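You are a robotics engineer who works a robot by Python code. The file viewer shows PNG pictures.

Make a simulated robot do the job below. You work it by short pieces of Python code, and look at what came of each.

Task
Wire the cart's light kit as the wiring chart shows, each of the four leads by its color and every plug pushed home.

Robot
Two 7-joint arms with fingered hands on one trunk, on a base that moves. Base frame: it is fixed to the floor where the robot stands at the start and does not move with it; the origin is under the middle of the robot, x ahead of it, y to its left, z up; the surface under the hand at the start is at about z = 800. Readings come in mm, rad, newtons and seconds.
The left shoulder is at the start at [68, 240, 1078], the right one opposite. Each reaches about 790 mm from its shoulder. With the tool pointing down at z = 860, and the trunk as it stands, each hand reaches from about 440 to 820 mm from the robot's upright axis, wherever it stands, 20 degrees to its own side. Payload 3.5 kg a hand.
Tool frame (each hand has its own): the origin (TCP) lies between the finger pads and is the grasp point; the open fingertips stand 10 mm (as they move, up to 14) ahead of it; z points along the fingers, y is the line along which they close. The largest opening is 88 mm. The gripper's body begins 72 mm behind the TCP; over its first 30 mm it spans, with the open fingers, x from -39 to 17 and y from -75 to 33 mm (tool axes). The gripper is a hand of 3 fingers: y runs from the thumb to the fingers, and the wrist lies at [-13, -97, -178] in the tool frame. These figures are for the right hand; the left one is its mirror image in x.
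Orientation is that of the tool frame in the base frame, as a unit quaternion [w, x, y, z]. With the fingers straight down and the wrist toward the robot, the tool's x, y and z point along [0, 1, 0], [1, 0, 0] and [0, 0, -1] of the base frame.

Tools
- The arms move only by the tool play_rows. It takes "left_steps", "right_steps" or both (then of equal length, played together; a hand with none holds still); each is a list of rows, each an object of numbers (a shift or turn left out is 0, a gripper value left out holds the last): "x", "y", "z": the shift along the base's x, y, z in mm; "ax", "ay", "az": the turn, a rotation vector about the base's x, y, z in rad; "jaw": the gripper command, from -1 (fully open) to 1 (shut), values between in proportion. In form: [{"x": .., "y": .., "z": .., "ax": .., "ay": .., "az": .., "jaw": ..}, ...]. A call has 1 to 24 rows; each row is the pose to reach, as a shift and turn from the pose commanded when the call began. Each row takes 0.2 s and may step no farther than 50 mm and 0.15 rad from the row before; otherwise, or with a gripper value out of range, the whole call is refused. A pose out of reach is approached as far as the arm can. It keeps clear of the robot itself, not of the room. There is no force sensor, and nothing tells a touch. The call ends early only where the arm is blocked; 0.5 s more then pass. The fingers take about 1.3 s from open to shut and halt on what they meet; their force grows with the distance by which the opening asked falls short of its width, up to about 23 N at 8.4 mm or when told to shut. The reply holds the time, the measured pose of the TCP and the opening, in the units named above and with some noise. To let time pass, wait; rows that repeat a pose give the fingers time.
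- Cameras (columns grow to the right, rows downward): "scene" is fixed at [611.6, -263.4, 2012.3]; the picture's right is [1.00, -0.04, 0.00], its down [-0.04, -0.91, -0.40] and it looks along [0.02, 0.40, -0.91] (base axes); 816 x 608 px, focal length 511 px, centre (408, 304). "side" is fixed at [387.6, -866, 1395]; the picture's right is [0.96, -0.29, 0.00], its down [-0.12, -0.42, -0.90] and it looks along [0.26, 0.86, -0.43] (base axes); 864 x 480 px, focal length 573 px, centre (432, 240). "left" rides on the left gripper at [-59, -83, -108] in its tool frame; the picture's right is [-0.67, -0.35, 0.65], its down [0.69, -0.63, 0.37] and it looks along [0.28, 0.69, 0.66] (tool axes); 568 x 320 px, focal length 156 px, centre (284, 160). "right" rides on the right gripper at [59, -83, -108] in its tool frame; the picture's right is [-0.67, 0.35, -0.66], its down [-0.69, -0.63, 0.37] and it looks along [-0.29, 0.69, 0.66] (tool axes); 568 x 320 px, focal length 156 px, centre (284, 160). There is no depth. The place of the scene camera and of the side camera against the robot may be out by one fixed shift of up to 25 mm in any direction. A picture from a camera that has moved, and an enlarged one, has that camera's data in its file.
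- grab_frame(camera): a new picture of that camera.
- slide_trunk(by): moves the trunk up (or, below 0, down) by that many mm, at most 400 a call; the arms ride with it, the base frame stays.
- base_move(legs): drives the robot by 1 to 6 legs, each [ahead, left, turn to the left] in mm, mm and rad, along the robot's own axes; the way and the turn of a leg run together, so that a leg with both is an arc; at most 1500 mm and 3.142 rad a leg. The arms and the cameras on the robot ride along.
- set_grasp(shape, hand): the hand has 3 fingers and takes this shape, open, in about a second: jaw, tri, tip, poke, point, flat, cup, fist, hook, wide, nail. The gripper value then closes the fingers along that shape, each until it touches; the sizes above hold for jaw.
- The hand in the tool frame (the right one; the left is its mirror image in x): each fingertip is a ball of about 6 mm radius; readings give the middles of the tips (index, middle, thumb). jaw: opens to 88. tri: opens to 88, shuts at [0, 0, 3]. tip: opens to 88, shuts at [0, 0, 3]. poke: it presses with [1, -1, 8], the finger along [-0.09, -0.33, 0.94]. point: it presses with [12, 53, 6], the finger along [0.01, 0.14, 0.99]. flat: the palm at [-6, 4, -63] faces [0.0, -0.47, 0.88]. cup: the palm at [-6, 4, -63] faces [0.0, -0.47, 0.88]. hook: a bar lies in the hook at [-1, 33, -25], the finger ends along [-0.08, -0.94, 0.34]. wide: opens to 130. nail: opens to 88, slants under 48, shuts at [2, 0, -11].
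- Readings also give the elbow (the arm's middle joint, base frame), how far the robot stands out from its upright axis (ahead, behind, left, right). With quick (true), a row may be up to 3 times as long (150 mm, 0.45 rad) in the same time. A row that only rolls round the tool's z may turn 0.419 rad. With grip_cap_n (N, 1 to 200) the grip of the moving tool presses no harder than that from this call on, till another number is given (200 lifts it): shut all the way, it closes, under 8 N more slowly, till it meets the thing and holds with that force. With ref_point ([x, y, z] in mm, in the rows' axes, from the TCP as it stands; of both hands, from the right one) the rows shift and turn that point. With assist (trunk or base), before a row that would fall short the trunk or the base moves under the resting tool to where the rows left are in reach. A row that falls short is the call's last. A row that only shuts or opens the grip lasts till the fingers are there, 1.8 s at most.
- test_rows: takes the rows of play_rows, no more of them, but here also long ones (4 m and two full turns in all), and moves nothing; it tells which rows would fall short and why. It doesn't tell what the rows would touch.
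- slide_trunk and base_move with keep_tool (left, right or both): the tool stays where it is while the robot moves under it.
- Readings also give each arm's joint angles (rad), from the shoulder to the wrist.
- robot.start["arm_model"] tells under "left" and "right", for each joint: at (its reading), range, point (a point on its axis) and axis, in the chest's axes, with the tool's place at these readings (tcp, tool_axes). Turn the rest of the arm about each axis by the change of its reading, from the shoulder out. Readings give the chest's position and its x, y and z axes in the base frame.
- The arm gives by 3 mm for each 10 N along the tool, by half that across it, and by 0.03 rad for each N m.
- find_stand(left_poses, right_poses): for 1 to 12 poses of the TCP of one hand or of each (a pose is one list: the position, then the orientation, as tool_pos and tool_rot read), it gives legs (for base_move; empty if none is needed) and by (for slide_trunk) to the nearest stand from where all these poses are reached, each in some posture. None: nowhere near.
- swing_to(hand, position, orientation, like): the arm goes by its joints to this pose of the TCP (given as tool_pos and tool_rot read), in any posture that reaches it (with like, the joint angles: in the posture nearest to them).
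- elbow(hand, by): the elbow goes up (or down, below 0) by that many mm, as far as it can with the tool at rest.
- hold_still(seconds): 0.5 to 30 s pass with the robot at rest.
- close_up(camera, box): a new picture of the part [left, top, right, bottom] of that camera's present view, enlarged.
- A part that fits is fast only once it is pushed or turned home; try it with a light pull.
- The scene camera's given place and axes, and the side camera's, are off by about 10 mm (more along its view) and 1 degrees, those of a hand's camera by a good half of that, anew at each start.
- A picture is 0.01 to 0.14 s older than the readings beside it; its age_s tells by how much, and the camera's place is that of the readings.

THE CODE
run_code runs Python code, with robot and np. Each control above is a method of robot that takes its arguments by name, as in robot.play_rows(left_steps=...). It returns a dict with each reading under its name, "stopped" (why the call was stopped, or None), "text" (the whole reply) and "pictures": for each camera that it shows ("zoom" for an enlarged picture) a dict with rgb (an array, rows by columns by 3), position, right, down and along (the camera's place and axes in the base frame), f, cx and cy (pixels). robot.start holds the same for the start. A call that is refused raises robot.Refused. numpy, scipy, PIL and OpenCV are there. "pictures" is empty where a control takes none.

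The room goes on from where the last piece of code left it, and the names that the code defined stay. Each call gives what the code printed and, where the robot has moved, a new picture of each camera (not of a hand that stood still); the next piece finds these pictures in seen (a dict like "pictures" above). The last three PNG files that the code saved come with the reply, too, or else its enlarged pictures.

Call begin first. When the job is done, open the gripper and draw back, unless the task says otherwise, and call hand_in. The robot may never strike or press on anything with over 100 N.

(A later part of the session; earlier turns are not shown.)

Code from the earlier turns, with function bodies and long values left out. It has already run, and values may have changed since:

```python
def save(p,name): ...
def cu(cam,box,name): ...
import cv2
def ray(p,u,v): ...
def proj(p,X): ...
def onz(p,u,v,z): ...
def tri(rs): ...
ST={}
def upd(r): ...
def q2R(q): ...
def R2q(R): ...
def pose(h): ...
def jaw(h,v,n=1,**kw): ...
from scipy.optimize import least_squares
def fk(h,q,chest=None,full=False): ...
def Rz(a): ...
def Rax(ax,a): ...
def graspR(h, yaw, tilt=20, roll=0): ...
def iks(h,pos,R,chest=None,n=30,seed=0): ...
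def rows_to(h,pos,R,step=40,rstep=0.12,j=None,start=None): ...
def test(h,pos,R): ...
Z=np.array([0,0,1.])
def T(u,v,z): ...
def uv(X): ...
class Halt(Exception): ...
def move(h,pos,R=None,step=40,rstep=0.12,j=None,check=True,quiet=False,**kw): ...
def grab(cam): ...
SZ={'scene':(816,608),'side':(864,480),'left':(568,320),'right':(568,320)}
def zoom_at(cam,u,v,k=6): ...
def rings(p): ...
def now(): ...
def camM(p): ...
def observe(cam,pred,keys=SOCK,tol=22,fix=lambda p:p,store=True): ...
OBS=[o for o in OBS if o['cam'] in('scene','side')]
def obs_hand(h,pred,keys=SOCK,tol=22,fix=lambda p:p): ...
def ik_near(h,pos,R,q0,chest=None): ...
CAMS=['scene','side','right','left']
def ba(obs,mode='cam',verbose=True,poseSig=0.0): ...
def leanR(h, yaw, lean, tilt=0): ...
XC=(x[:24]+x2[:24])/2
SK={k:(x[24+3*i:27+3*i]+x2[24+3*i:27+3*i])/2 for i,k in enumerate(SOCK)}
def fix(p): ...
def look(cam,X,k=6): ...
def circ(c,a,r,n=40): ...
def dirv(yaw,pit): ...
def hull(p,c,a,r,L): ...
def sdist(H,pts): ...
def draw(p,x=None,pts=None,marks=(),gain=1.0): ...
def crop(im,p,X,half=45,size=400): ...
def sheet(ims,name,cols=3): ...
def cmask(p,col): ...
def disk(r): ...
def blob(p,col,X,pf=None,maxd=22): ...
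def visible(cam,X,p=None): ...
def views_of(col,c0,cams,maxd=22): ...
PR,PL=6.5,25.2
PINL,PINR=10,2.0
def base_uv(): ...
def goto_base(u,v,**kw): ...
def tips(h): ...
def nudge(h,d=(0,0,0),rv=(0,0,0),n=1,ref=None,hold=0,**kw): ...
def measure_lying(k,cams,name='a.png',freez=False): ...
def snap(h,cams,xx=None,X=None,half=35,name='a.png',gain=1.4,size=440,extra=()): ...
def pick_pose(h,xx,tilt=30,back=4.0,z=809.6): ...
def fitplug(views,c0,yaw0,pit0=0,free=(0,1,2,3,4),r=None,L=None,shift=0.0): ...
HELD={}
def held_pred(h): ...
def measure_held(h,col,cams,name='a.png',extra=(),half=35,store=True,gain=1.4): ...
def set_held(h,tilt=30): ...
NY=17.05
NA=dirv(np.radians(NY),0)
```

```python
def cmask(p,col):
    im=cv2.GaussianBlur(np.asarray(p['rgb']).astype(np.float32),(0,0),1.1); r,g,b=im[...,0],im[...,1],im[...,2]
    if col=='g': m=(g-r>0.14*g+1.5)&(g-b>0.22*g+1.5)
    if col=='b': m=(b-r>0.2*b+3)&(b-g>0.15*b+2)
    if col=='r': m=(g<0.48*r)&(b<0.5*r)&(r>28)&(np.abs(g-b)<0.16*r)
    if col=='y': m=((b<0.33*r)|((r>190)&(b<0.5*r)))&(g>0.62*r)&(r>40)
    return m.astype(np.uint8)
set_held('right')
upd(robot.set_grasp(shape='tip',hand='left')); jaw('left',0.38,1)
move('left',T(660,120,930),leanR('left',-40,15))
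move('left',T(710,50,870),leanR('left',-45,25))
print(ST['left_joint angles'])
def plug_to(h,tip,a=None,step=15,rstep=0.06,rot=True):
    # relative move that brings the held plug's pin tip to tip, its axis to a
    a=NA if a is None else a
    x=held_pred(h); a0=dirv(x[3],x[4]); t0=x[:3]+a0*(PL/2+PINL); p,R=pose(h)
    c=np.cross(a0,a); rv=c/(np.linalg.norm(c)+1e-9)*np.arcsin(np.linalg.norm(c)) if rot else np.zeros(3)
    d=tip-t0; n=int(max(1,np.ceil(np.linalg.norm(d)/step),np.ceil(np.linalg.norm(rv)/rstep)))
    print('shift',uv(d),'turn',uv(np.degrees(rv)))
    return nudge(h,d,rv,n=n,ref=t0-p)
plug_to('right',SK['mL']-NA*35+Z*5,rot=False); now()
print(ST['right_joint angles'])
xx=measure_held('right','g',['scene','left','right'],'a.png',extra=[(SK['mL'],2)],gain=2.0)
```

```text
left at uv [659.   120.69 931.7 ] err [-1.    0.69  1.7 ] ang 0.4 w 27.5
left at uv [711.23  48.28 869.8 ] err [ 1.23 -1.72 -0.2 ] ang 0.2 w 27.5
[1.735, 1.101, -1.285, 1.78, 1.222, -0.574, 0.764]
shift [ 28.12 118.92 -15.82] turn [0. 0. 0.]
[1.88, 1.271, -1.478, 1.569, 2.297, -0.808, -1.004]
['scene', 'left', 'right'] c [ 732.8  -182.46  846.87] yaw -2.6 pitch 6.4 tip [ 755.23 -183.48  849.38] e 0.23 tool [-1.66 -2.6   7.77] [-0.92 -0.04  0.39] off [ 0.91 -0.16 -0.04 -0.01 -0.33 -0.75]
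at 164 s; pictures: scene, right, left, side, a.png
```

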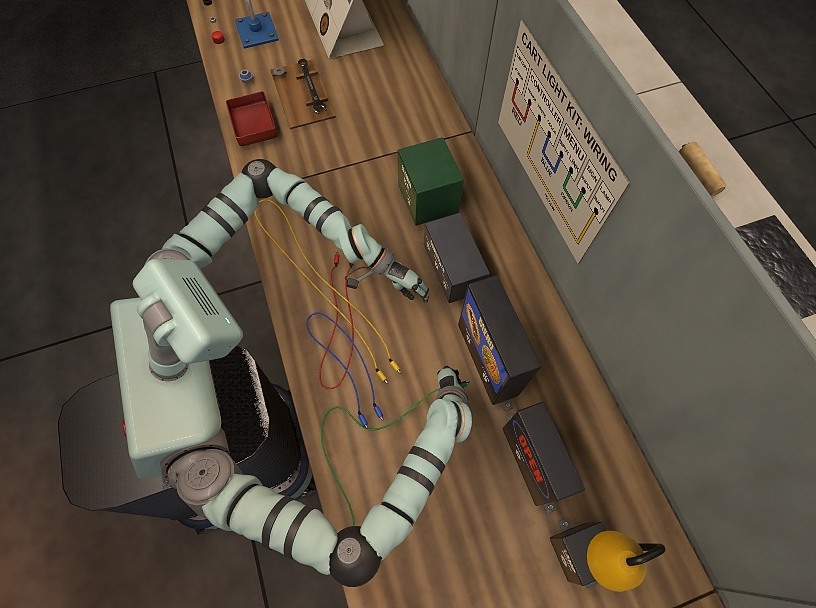

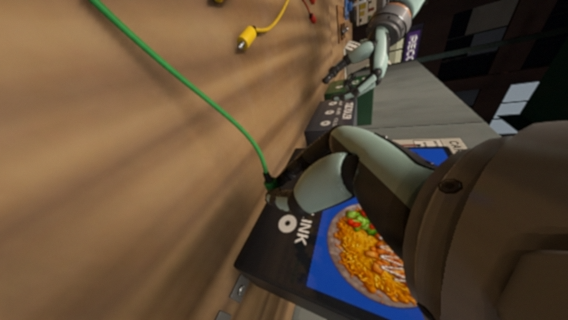

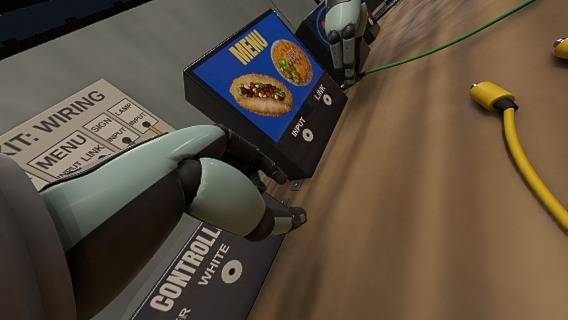

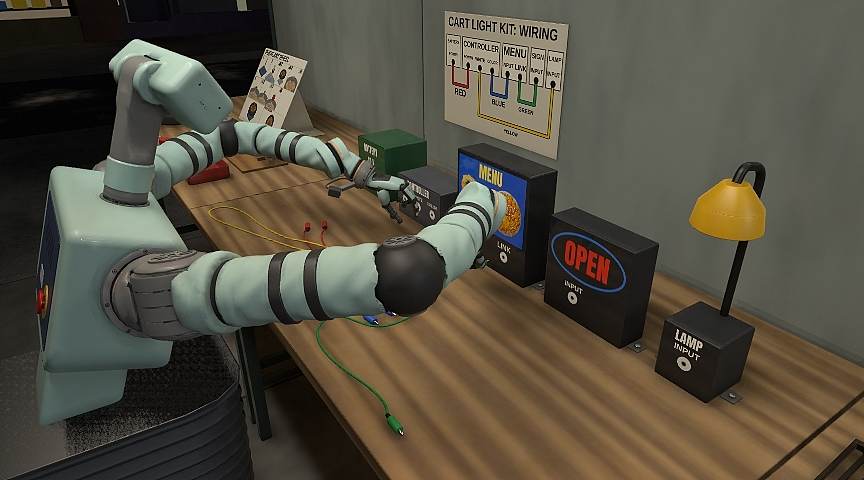

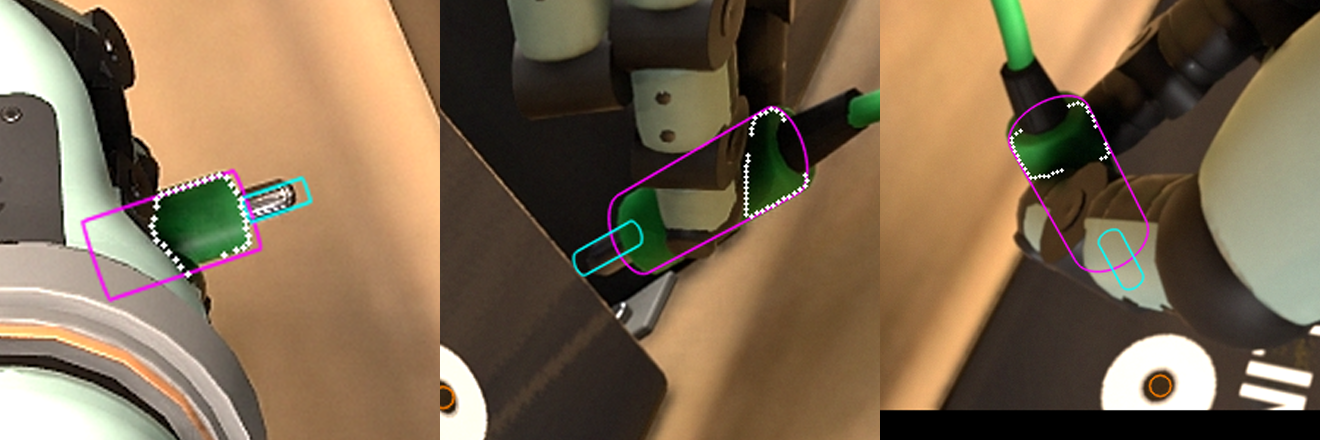

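```python
PINR=2.25
def blob2(pf,col,x,grow=4.0):
    m=cmask(pf,col); X=x[:3]; s=pf['f']/np.linalg.norm(X-pf['position'])
    H=hull(pf,X,dirv(x[3],x[4]),PR+grow,PL+2*grow); reg=np.zeros_like(m); cv2.fillConvexPoly(reg,np.round(H).astype(np.int32),1)
    m=cv2.morphologyEx(m,cv2.MORPH_OPEN,disk(max(1,0.6*s)))
    m=cv2.morphologyEx(m,cv2.MORPH_CLOSE,disk(max(1,0.5*s)))
    n,lab,st,cen=cv2.connectedComponentsWithStats(m); keep=np.zeros_like(m)
    for i in range(1,n):
        mi=(lab==i); ins=(mi&(reg>0)).sum()
        if ins>5*s*s and (ins>0.6*st[i,4] or ins>40*s*s): keep|=(mi&(reg>0)).astype(np.uint8)
    cs,_=cv2.findContours(keep,cv2.RETR_EXTERNAL,cv2.CHAIN_APPROX_NONE)
    if not cs: return None
    c=np.concatenate(cs); Hh=cv2.convexHull(c)[:,0,:].astype(float); c=c[:,0,:].astype(float); Hh_,W=m.shape
    if len(Hh)<3: return None
    c=c[sdist(Hh,c)>-max(1.2,0.35*s)]
    c=c[(c[:,0]>0)&(c[:,1]>0)&(c[:,0]<W-1)&(c[:,1]<Hh_-1)&(sdist(H,c)<-1.5)]
    if len(c)<10: return None
    return c[np.linspace(0,len(c)-1,min(len(c),120)).astype(int)]+0.5
def ring_fit(pf,X,RR=None):
    # image shift (mm at the socket) of the white ring's outer edge against its prediction; stands partial cover
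    im=np.asarray(pf['rgb']).astype(np.float32); g=cv2.GaussianBlur(im.min(2),(0,0),0.8); RR=RR or RING
    s=pf['f']/((X-pf['position'])@pf['along'])
    from scipy.ndimage import map_coordinates as mc
    def samp(P): return mc(g,[P[...,1]-.5,P[...,0]-.5],order=1,cval=np.nan,mode='constant')
    Ci=proj(pf,circ(X,NA,RR-1.5,72)); Co=proj(pf,circ(X,NA,RR+1.5,72)); best=(-1e9,0,0)
    for du in np.arange(-4,4.1,0.4):
        for dv in np.arange(-4,4.1,0.4):
            o=np.array([du,dv])*s; a,b=samp(Ci+o),samp(Co+o); sc=np.nansum(np.clip((a-b)/(a+b+10),-0.5,0.5))
            if sc>best[0]: best=(sc,du,dv)
    o=np.array(best[1:])*s
    rr=np.linspace(RR-2.5,RR+2.5,41); P=np.stack([proj(pf,circ(X,NA,r,72)) for r in rr],1)+o
    v=samp(P); pts=[]
    for i in range(72):
        if np.isnan(v[i]).any(): continue
        a,b=v[i,:5].mean(),v[i,-5:].mean()
        if a<1.8*b or a<35: continue
        t=(a+b)/2; j=np.argmax(v[i]<t)
        if j==0: continue
        f=(v[i,j-1]-t)/(v[i,j-1]-v[i,j]); pts.append(P[i,j-1]*(1-f)+P[i,j]*f)
    if len(pts)<22: return None
    pts=np.array(pts); C=proj(pf,circ(X,NA,RR,120))
    sl=least_squares(lambda o:sdist(C+o*s,pts)/s,np.array(best[1:]),loss='cauchy',f_scale=0.15)
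    return sl.x,len(pts),float(np.median(sl.fun)),float(np.median(np.abs(sl.fun)))
RING=float(np.median([max(o['ab'])*np.linalg.norm(SK[o['k']]-o['pos'])/2/(1+o['xy']@o['xy']) for o in OBS if o['cam']=='side'])); print('ring',RING)
def reg_view(cam,Xc,sock=None,half=45):
    p=dict(grab(cam)); p['cam']=cam
    if not visible(cam,Xc,p): return None
    pf=fix(p); u,v=proj(pf,Xc); d=(Xc-pf['position'])@pf['along']
    k=float(np.clip(SZ[cam][1]/(2*half*pf['f']/d*np.linalg.norm(Xc-pf['position'])/d),1.5,6))
    z=fix(zoom_at(cam,u,v,k)); z['reg']=None
    if sock is not None:
        r=ring_fit(z,SK[sock])
        if r is not None and r[3]<0.3:
            z['position']=z['position']-z['right']*r[0][0]-z['down']*r[0][1]; z['reg']=r
    return z
def measure_held(h,col,cams,sock=None,name='a.png',half=35,store=True,gain=2.0,x0=None):
    x0=held_pred(h) if x0 is None else x0
    Xc=x0[:3] if sock is None else 0.55*x0[:3]+0.45*SK[sock]
    zs=[z for z in (reg_view(c,Xc,sock) for c in cams) if z is not None]
    xx=x0
    for grow in (5.0,2.5):
        vs=[(z,blob2(z,col,xx,grow)) for z in zs]; ok=[v for v in vs if v[1] is not None]
        xx,e=fitplug(ok,xx[:3],xx[3],xx[4],shift=0.4)
    p,R=pose(h); a=dirv(xx[3],xx[4]); tip=xx[:3]+a*(PL/2+PINL)
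    if store: HELD[h]=(R.T@(xx[:3]-p),R.T@a)
    print([(v[0]['cam'],None if v[0]['reg'] is None else (v[0]['reg'][0].round(1).tolist(),v[0]['reg'][1],round(v[0]['reg'][2],2))) for v in ok])
    print(' yaw %.1f pitch %.1f'%(np.degrees(xx[3])-NY,np.degrees(xx[4])),'tip',uv(tip) if sock is None else uv(tip-SK[sock]),'e %.2f'%e,'tool',R.T@(xx[:3]-p),R.T@a,'off',fitplug.off.ravel(),'w',ST[h+'_grip_width'])
    ims=[crop(draw(p_,xx,pts[::3] if pts is not None else None,[(SK[sock],1)] if sock else [],gain=gain if p_['cam']!='scene' else 1.5),p_,xx[:3]+a*10,half,440) for p_,pts in vs]
    sheet(ims,name,len(ims) if len(ims)<4 else 2)
    measure_held.last=zs
    return xx
xx=measure_held('right','g',['scene','left','right'],'mL','a.png')
plug_to('right',SK['mL']-NA*10); now()
xx=measure_held('right','g',['scene','left','right','side'],'mL','b.png')
```

```text
ring 10.93231877268785
[('scene', ([-0.3, -0.1], 72, 0.1)), ('left', ([-0.2, -0.1], 72, 0.18)), ('right', ([-0.5, 0.1], 72, 0.25))]
 yaw -2.3 pitch 4.7 tip [-36.15  -0.54   4.08] e 0.17 tool [-1.08 -2.63  7.68] [-0.91 -0.04  0.42] off [ 0.34 -0.07 -0.2  -0.08 -0.29 -0.33] w 5.9
shift [26.15  0.58 -4.08] turn [0.02 4.7  2.31]
[('scene', ([-0.3, -0.1], 72, 0.1)), ('left', ([-0.1, -0.0], 72, 0.16)), ('right', ([-0.1, 0.7], 47, 0.02)), ('side', ([-0.4, -0.5], 72, 0.1))]
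 yaw -0.0 pitch -0.2 tip [-8.66  0.33 -0.87] e 0.15 tool [-0.78 -2.1   9.4 ] [-0.9  -0.04  0.43] off [ 0.09  0.01 -0.05  0.06 -0.35 -0.05 -0.07 -0.33] w 6.8
at 166 s; pictures: scene, right, side, a.png, b.png
```

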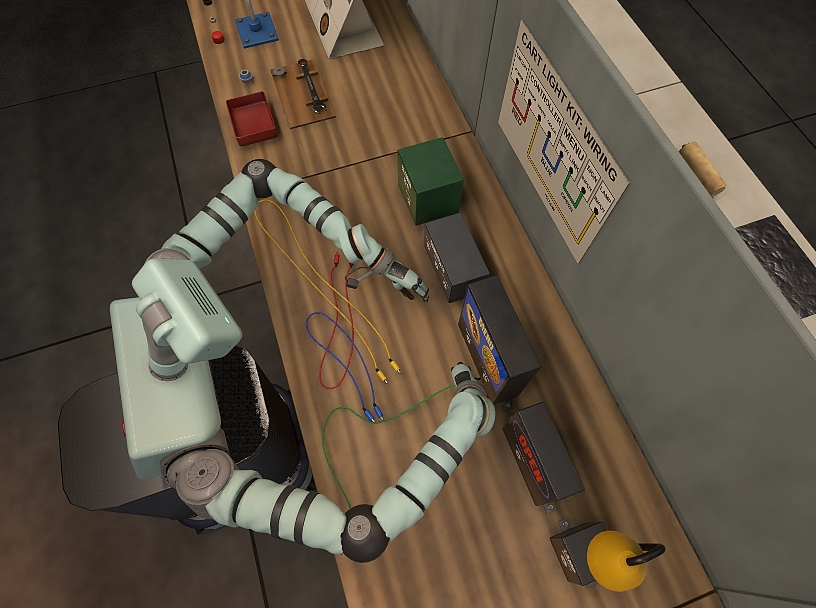

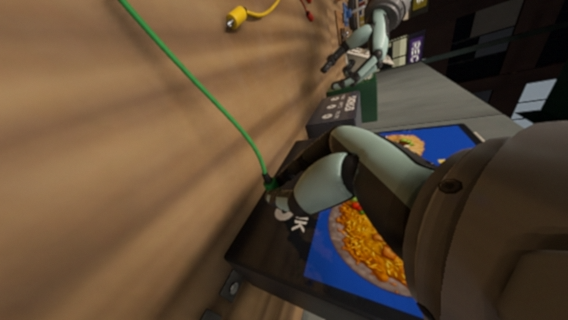

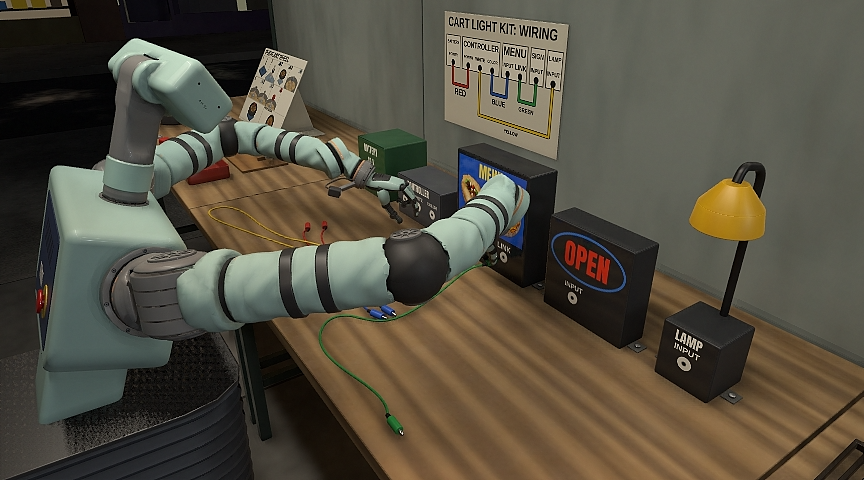

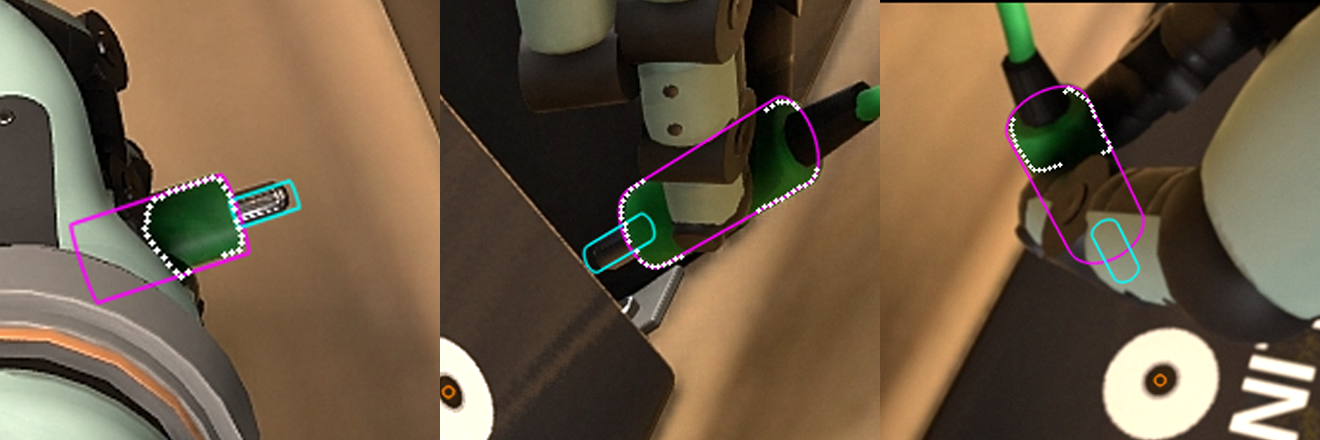

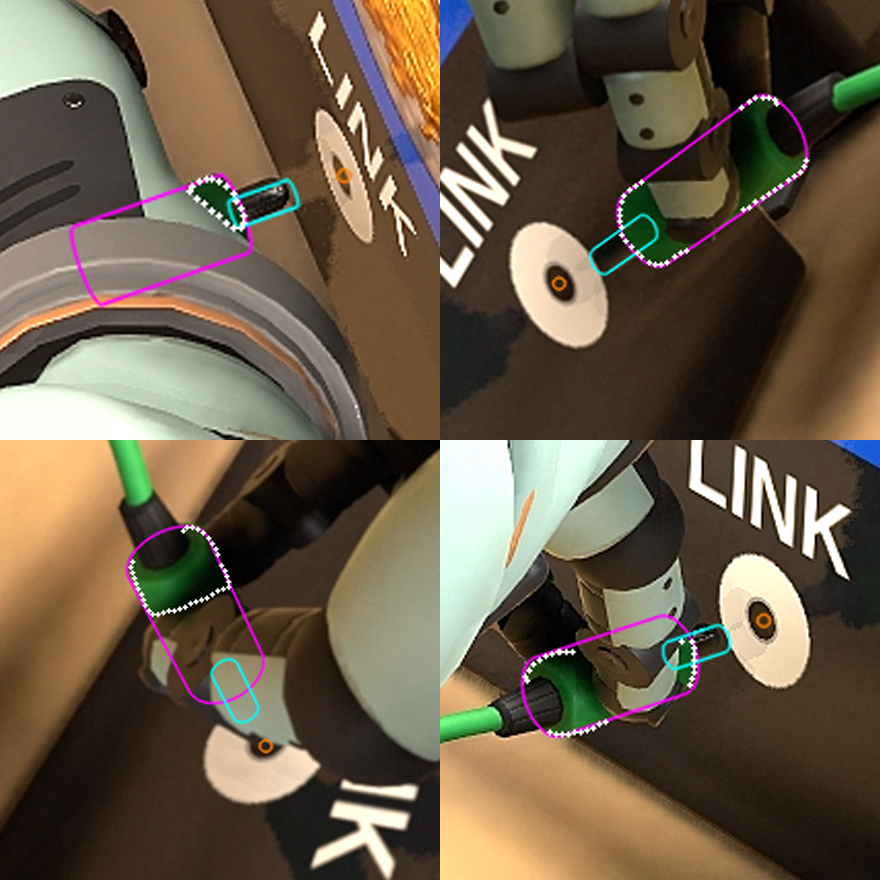

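```python
plug_to('right',SK['mL']-NA*2.0,rot=False); now()
xx=measure_held('right','g',['scene','left','right','side'],'mL','a.png')
tip=xx[:3]+dirv(xx[3],xx[4])*(PL/2+PINL); e=tip-SK['mL']; lat=e-NA*(e@NA)
if np.linalg.norm(lat)<1.2:
    nudge('right',NA*7-lat,n=4); now()
    xx=measure_held('right','g',['scene','left','right','side'],'mL','b.png')
    print(uv(pose('right')[0]),ST['right_fingertips'])
```

```text
shift [ 6.66 -0.32  0.87] turn [0. 0. 0.]
[('scene', ([-0.3, -0.1], 72, 0.1)), ('left', ([-0.1, 0.4], 65, 0.18)), ('right', ([-0.7, 0.5], 41, 0.01)), ('side', ([-0.3, -0.4], 66, 0.07))]
 yaw 0.6 pitch 0.0 tip [-3.12 -0.33 -0.47] e 0.17 tool [-1.43 -2.58  9.01] [-0.9  -0.03  0.42] off [-0.2  -0.02  0.09  0.07 -0.1   0.18  0.07 -0.24] w 6.8
[('left', ([-0.0, -0.0], 57, 0.21)), ('right', ([-1.4, 0.5], 58, -0.06)), ('side', ([-0.2, -0.4], 51, 0.07))]
 yaw 4.6 pitch 20.7 tip [1.89 0.12 0.02] e 0.14 tool [ 4.66 -1.81 15.98] [-1.    0.04  0.08] off [-0.17 -0.2  -0.28 -0.08 -0.06 -0.07] w 6.3
[ 769.07 -182.67  852.9 ] [[1.3, 6.7, 3.3], [-7.4, -1.6, -48.5], [2.5, -8.6, 0.7]]
at 169 s; pictures: scene, right, side, a.png, b.png
```

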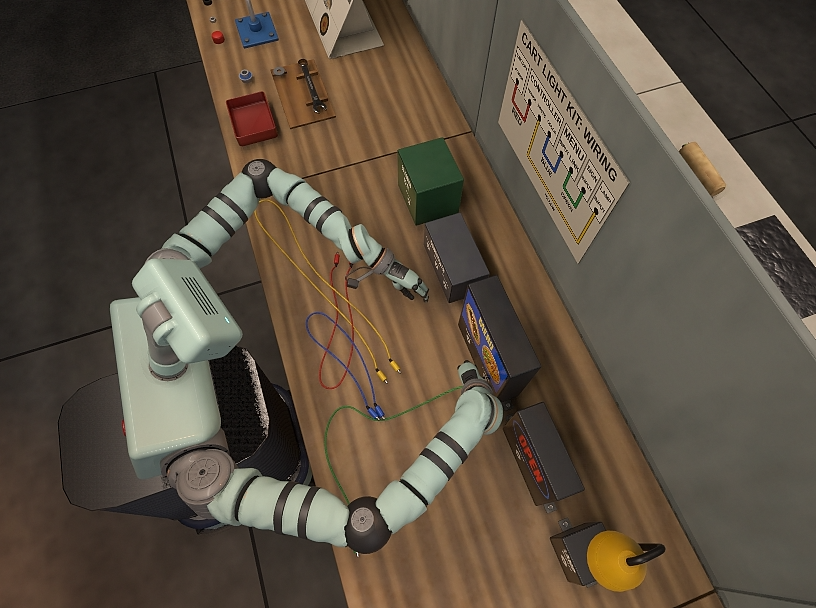

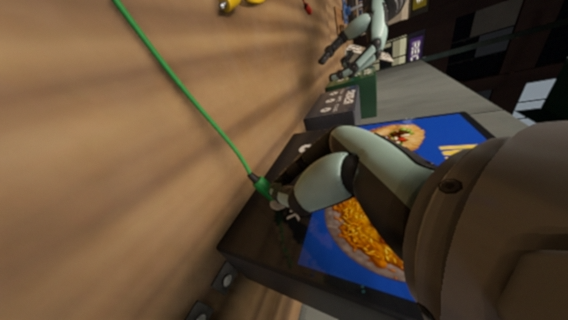

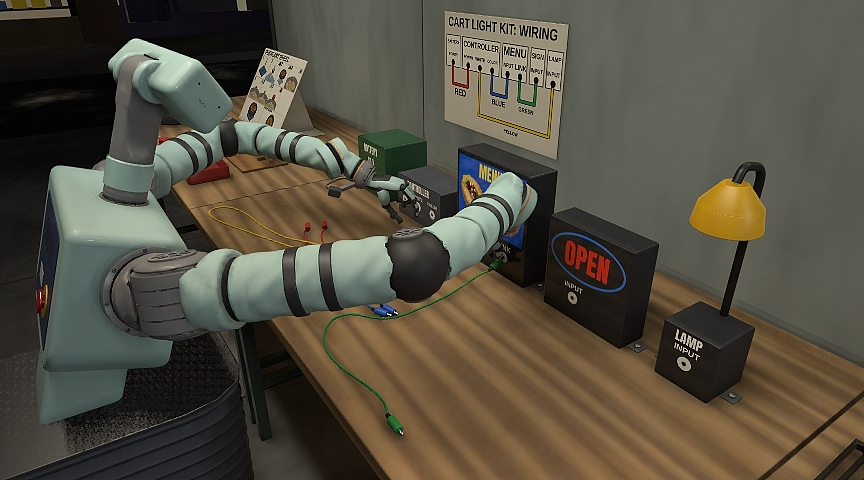

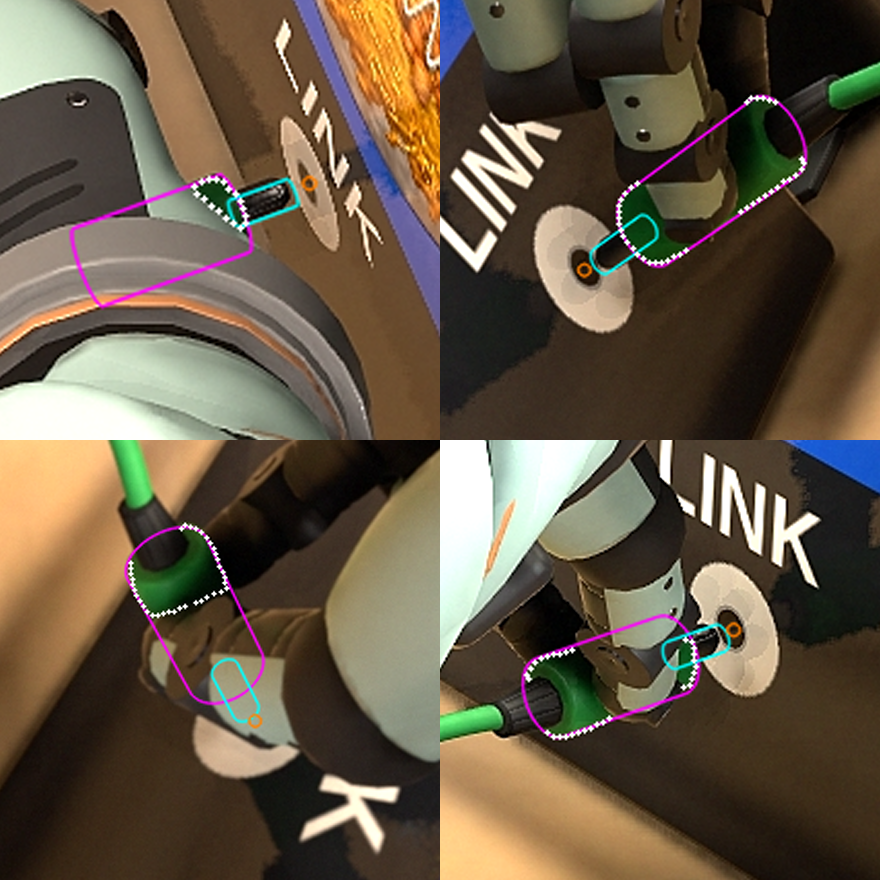

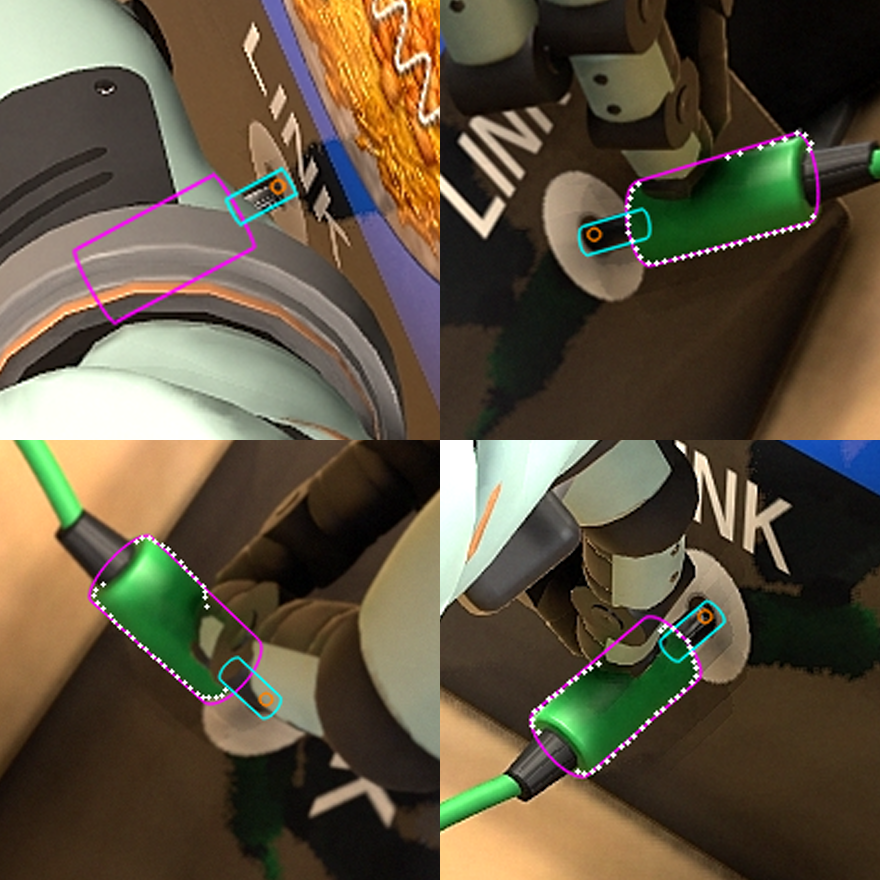

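```python
rows=[]
for d in [T(-6,0,-1),T(-16,0,-8),T(-35,0,-20),T(-55,0,-30),T(-70,0,-33)]:
    rows.append(dict(x=float(d[0]),y=float(d[1]),z=float(d[2])))
upd(robot.play_rows(right_steps=rows,grip_cap_n=6)); now()
print(uv(pose('right')[0]),ST['right_fingertips'],ST['right_grip_width'])
snap('right',['scene','left','right','side'],half=55,gain=1.8)
```

```text
[ 697.73 -181.71  818.3 ] [[0.8, 2.4, 3.0], [-6.8, -1.6, -49.5], [0.0, -6.4, 2.3]] 0.3
at 171 s; pictures: scene, right, side, a.png
```

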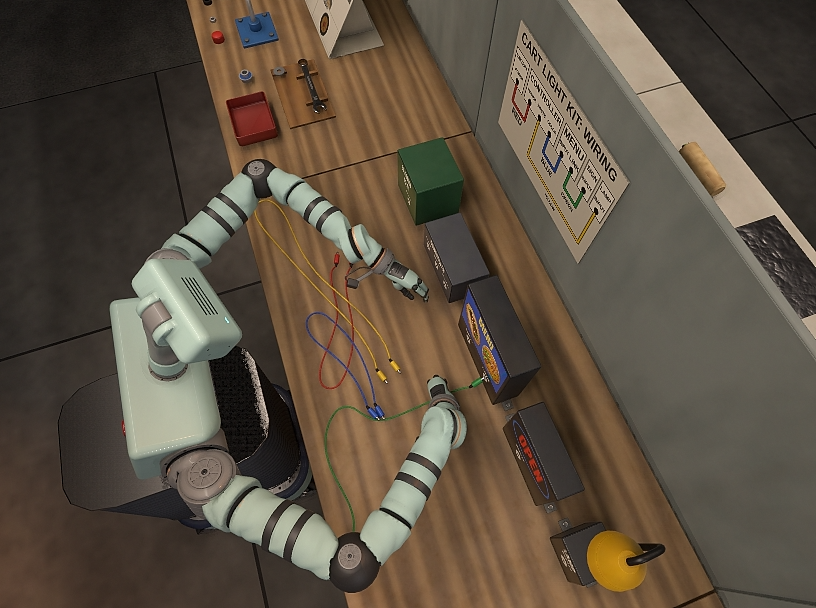

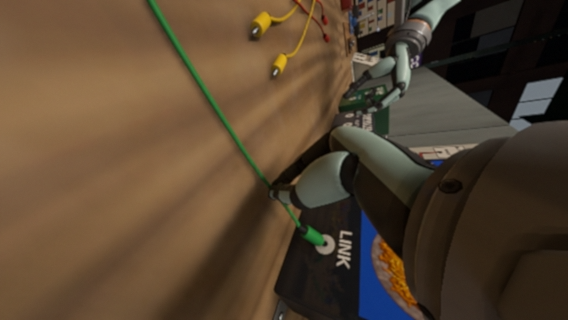

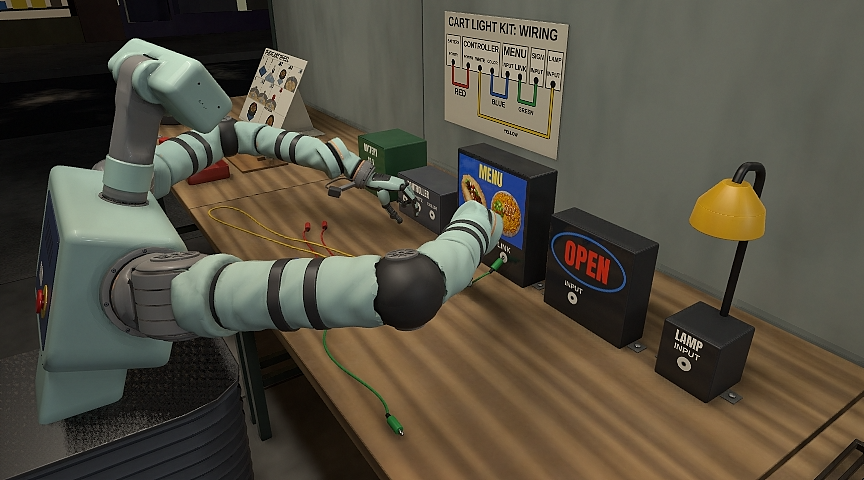

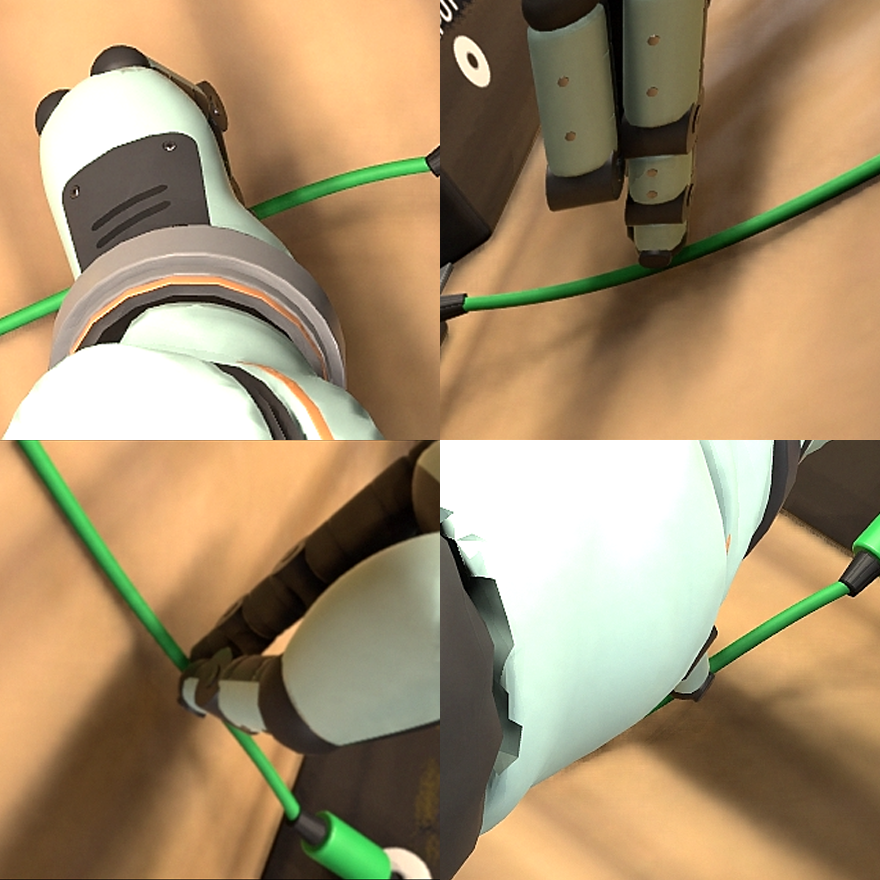

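```python
nudge('right',T(0,0,45),n=4); jaw('right',0.3,1); now()
x0=np.r_[SK['mL']-dirv(np.radians(NY),np.radians(20))*20,np.radians(NY),np.radians(20),PR,PL]
xx=measure_held('right','g',['scene','left','right','side'],'mL','a.png',store=False,x0=x0,half=28)
```

```text
[('scene', ([-0.3, -0.1], 66, 0.12)), ('left', ([-0.1, 0.3], 65, 0.22)), ('right', ([0.7, -0.0], 58, 0.21)), ('side', ([-0.3, -0.5], 64, 0.14))]
 yaw 9.3 pitch 26.4 tip [ 0.73 -0.02  0.91] e 0.24 tool [-54.58  -6.55  58.46] [-0.99  0.11 -0.03] off [ 0.26 -0.    0.45 -0.44  0.15  0.1  -0.17 -0.07] w 30.1
at 173 s; pictures: scene, right, side, a.png
```

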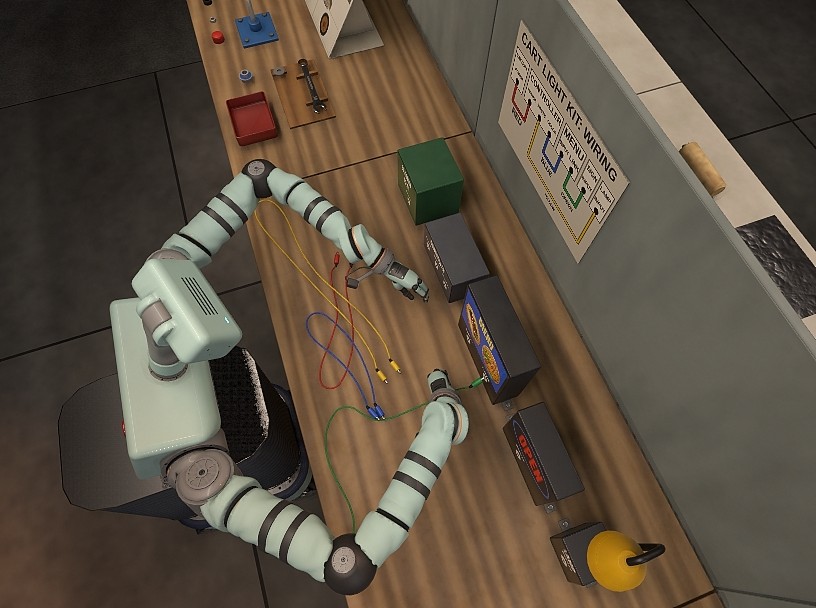

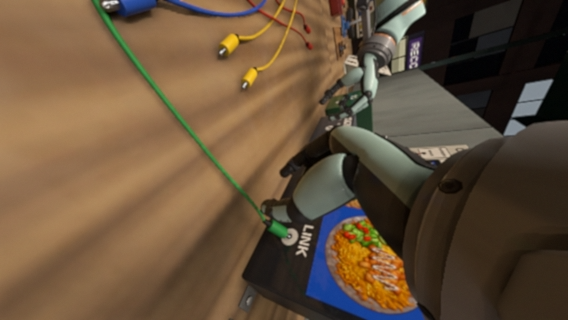

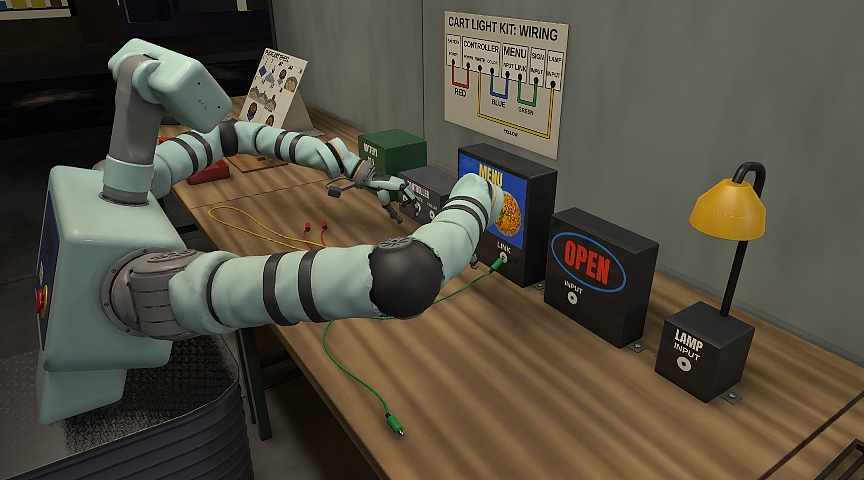

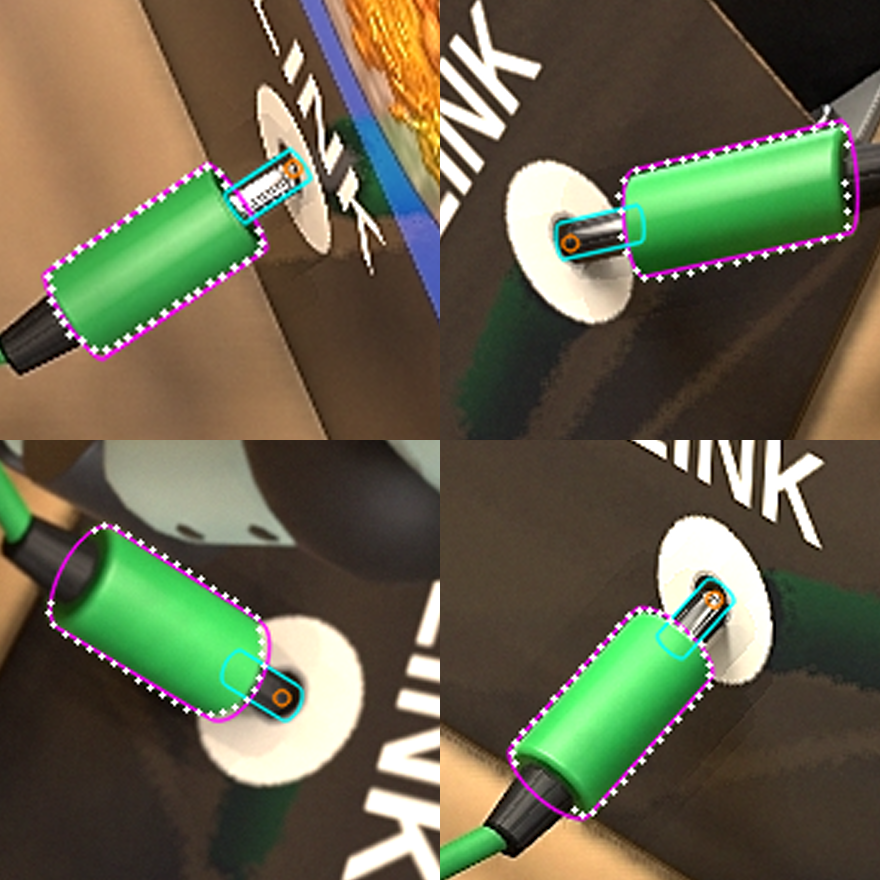

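```python
MOUNT={}
for h in('right','left'):
    d=XC[6*CAMS.index(h):][:6]; oo=[o for o in OBS if o['cam']==h]
    MOUNT[h]=np.mean([o['tR'].T@(o['pos']+o['M']@d[:3]-o['tp']) for o in oo],0)
print(MOUNT)
PINCH={'right':np.array([0.4,-1.7,3.4]),'left':np.array([-0.4,-1.7,3.4])}
def tool_est(h,views,offs):
    p,R=pose(h)
    for (z,_),o in zip(views,offs):
        if z['cam']==h:
            pc=z['position']+z['right']*o[0]+z['down']*o[1]-R@MOUNT[h]
            al=(p-z['position']); al/=np.linalg.norm(al)
            return pc+al*((p-pc)@al)*0.5,R
    return p,R
def measure_held(h,col,cams,sock=None,name='a.png',half=35,store=True,gain=2.0,x0=None,free=(0,1,2,3,4)):
    x0=held_pred(h) if x0 is None else x0
    Xc=x0[:3] if sock is None else 0.55*x0[:3]+0.45*SK[sock]
    zs=[z for z in (reg_view(c,Xc,sock) for c in cams) if z is not None]
    xx=x0
    for grow in (5.0,2.5):
        vs=[(z,blob2(z,col,xx,grow)) for z in zs]; ok=[v for v in vs if v[1] is not None]
        xx,e=fitplug(ok,xx[:3],xx[3],xx[4],shift=0.4,free=free)
    p,R=pose(h); a=dirv(xx[3],xx[4]); tip=xx[:3]+a*(PL/2+PINL)
    if store: HELD[h]=(R.T@(xx[:3]-p),R.T@a)
    pe,_=tool_est(h,ok,fitplug.off); d=xx[:3]-(pe+R@PINCH[h]); yv=R[:,1]; dn=R[:,2]-a*(a@R[:,2]); dn/=np.linalg.norm(dn)
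    measure_held.d=d; measure_held.tip=tip; measure_held.dn=dn
    print('t %.0f'%ST['time'],[v[0]['cam']+('' if v[0]['reg'] is None else '*') for v in ok],'yaw %.1f pitch %.1f'%(np.degrees(xx[3])-NY,np.degrees(xx[4])),'tip',uv(tip) if sock is None else uv(tip-SK[sock]),'e %.2f'%e,
      '| in pinch: ahead %.1f side %.1f out %.1f tilt %.1f'%(d@a,d@yv,d@dn,np.degrees(np.arcsin(a@R[:,2]))),'w',ST[h+'_grip_width'],'off',np.abs(fitplug.off).max().round(2))
    if name:
        mk=[(SK[sock],1)] if sock else []
        ims=[crop(draw(p_,xx,pts[::3] if pts is not None else None,mk,gain=gain if p_['cam'] in('left','right') else 1.6),p_,xx[:3]+a*6,half,440) for p_,pts in vs]
        sheet(ims,name,len(ims) if len(ims)<4 else 2)
    measure_held.last=zs
    return xx
HANG=xx.copy()
def frame_for(h,xx,tilt):
    a=dirv(xx[3],xx[4]); R=graspR(h,np.degrees(xx[3]),tilt+np.degrees(xx[4])); return a,R
a,gR=frame_for('right',HANG,20)
dn=gR[:,2]-a*(a@gR[:,2]); dn/=np.linalg.norm(dn)
gp=HANG[:3]-a*3.5+dn*1.0-gR@PINCH['right']
print(uv(gp),uv(gp+gR@MOUNT['right']),uv(gp+gR@np.array([-13,-97,-178])))
move('right',gp-dn*28-a*10,gR,step=15,rstep=0.08)
move('right',gp-dn*12,gR,step=10); now()
print(ST['right_joint angles'])
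xx=measure_held('right','g',['scene','left','right','side'],'mL','a.png',store=False,x0=HANG)
```

```text
{'right': array([  56.16,  -83.81, -111.74]), 'left': array([-57.43, -75.02, -99.56])}
[ 766.55 -185.25  835.48] [ 661.58 -286.85  871.83] [ 663.34 -299.92  967.61]
right at uv [ 746.75 -188.07  854.  ] err [ 1.35  0.55 -2.11] ang 0.2 w 30.1
right at uv [ 762.49 -185.96  846.5 ] err [1.21 0.13 0.28] ang 0.2 w 30.1
[1.635, 1.246, -1.246, 1.506, 2.318, -0.674, -1.51]
t 176 ['scene*', 'left*', 'right', 'side'] yaw 10.3 pitch 28.0 tip [0.93 0.41 0.77] e 0.19 | in pinch: ahead 3.8 side 0.6 out 11.2 tilt 18.6 w 30.1 off 0.91
at 176 s; pictures: scene, right, side, a.png
```

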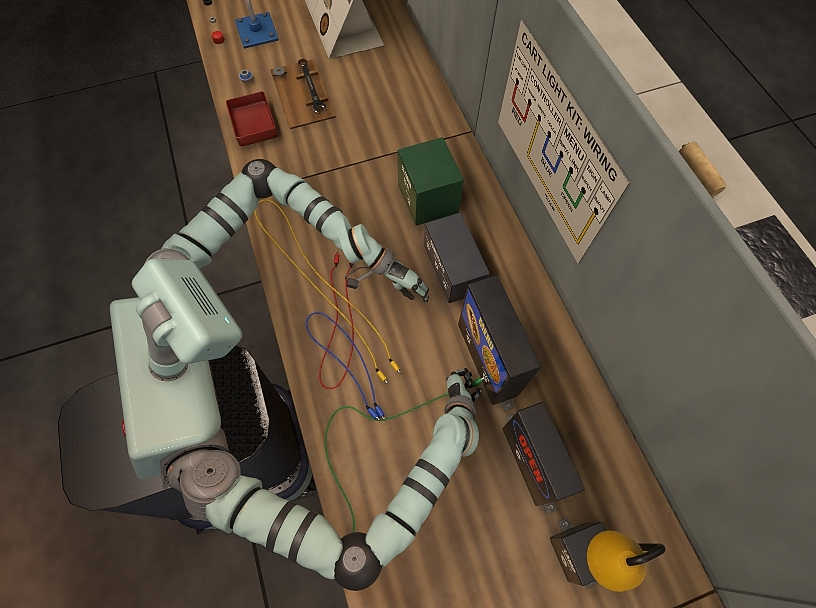

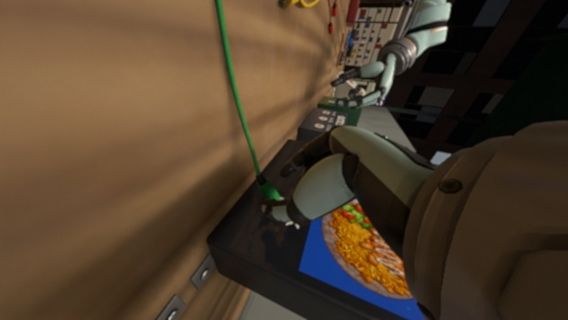

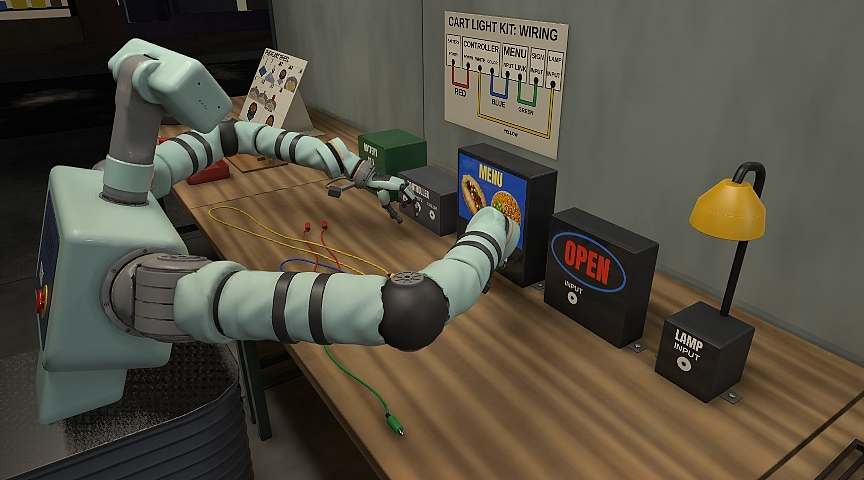

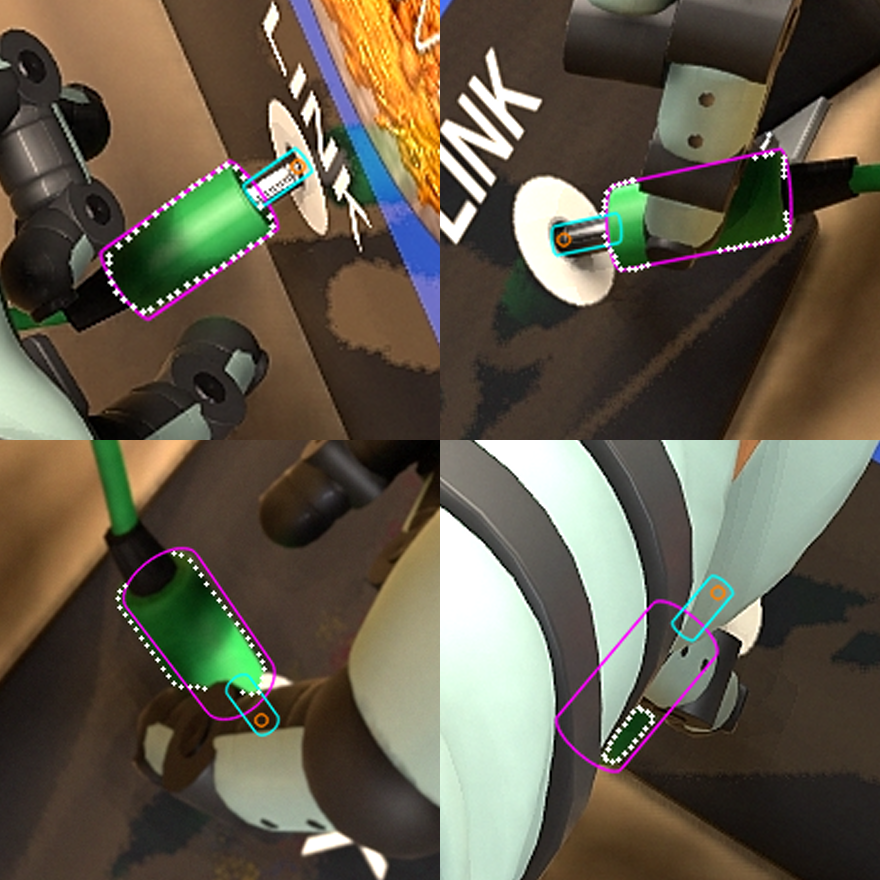

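```python
nudge('right',dn*12.2+gR[:,1]*0.5,n=2); 
jaw('right',1,1,grip_cap_n=6); now()
xx=measure_held('right','g',['scene','left','right'],'mL','a.png',x0=HANG)
print(ST['right_fingertips'])
plug_to('right',SK['mL']+NA*0.5); now()
xx=measure_held('right','g',['scene','left','right','side'],'mL','b.png')
print(ST['right_fingertips'])
```

```text
t 179 ['scene*', 'left*', 'right*'] yaw 11.9 pitch 27.9 tip [0.14 0.24 0.76] e 0.19 | in pinch: ahead 1.0 side 1.2 out 1.2 tilt 18.6 w 7.9 off 0.24
[[2.3, 8.1, 4.0], [-7.5, -2.1, -47.7], [-0.3, -13.4, 2.1]]
shift [ 0.36 -0.25 -0.76] turn [  0.12  28.11 -10.96]
t 182 ['left*', 'right', 'side*'] yaw 3.5 pitch -1.4 tip [-0.45  0.89  0.36] e 0.24 | in pinch: ahead 1.9 side 0.5 out -0.6 tilt 20.1 w 8.0 off 0.38
[[2.1, 8.2, 2.8], [-6.2, -1.3, -48.8], [1.0, -12.1, 2.1]]
at 182 s; pictures: scene, right, side, a.png, b.png
```

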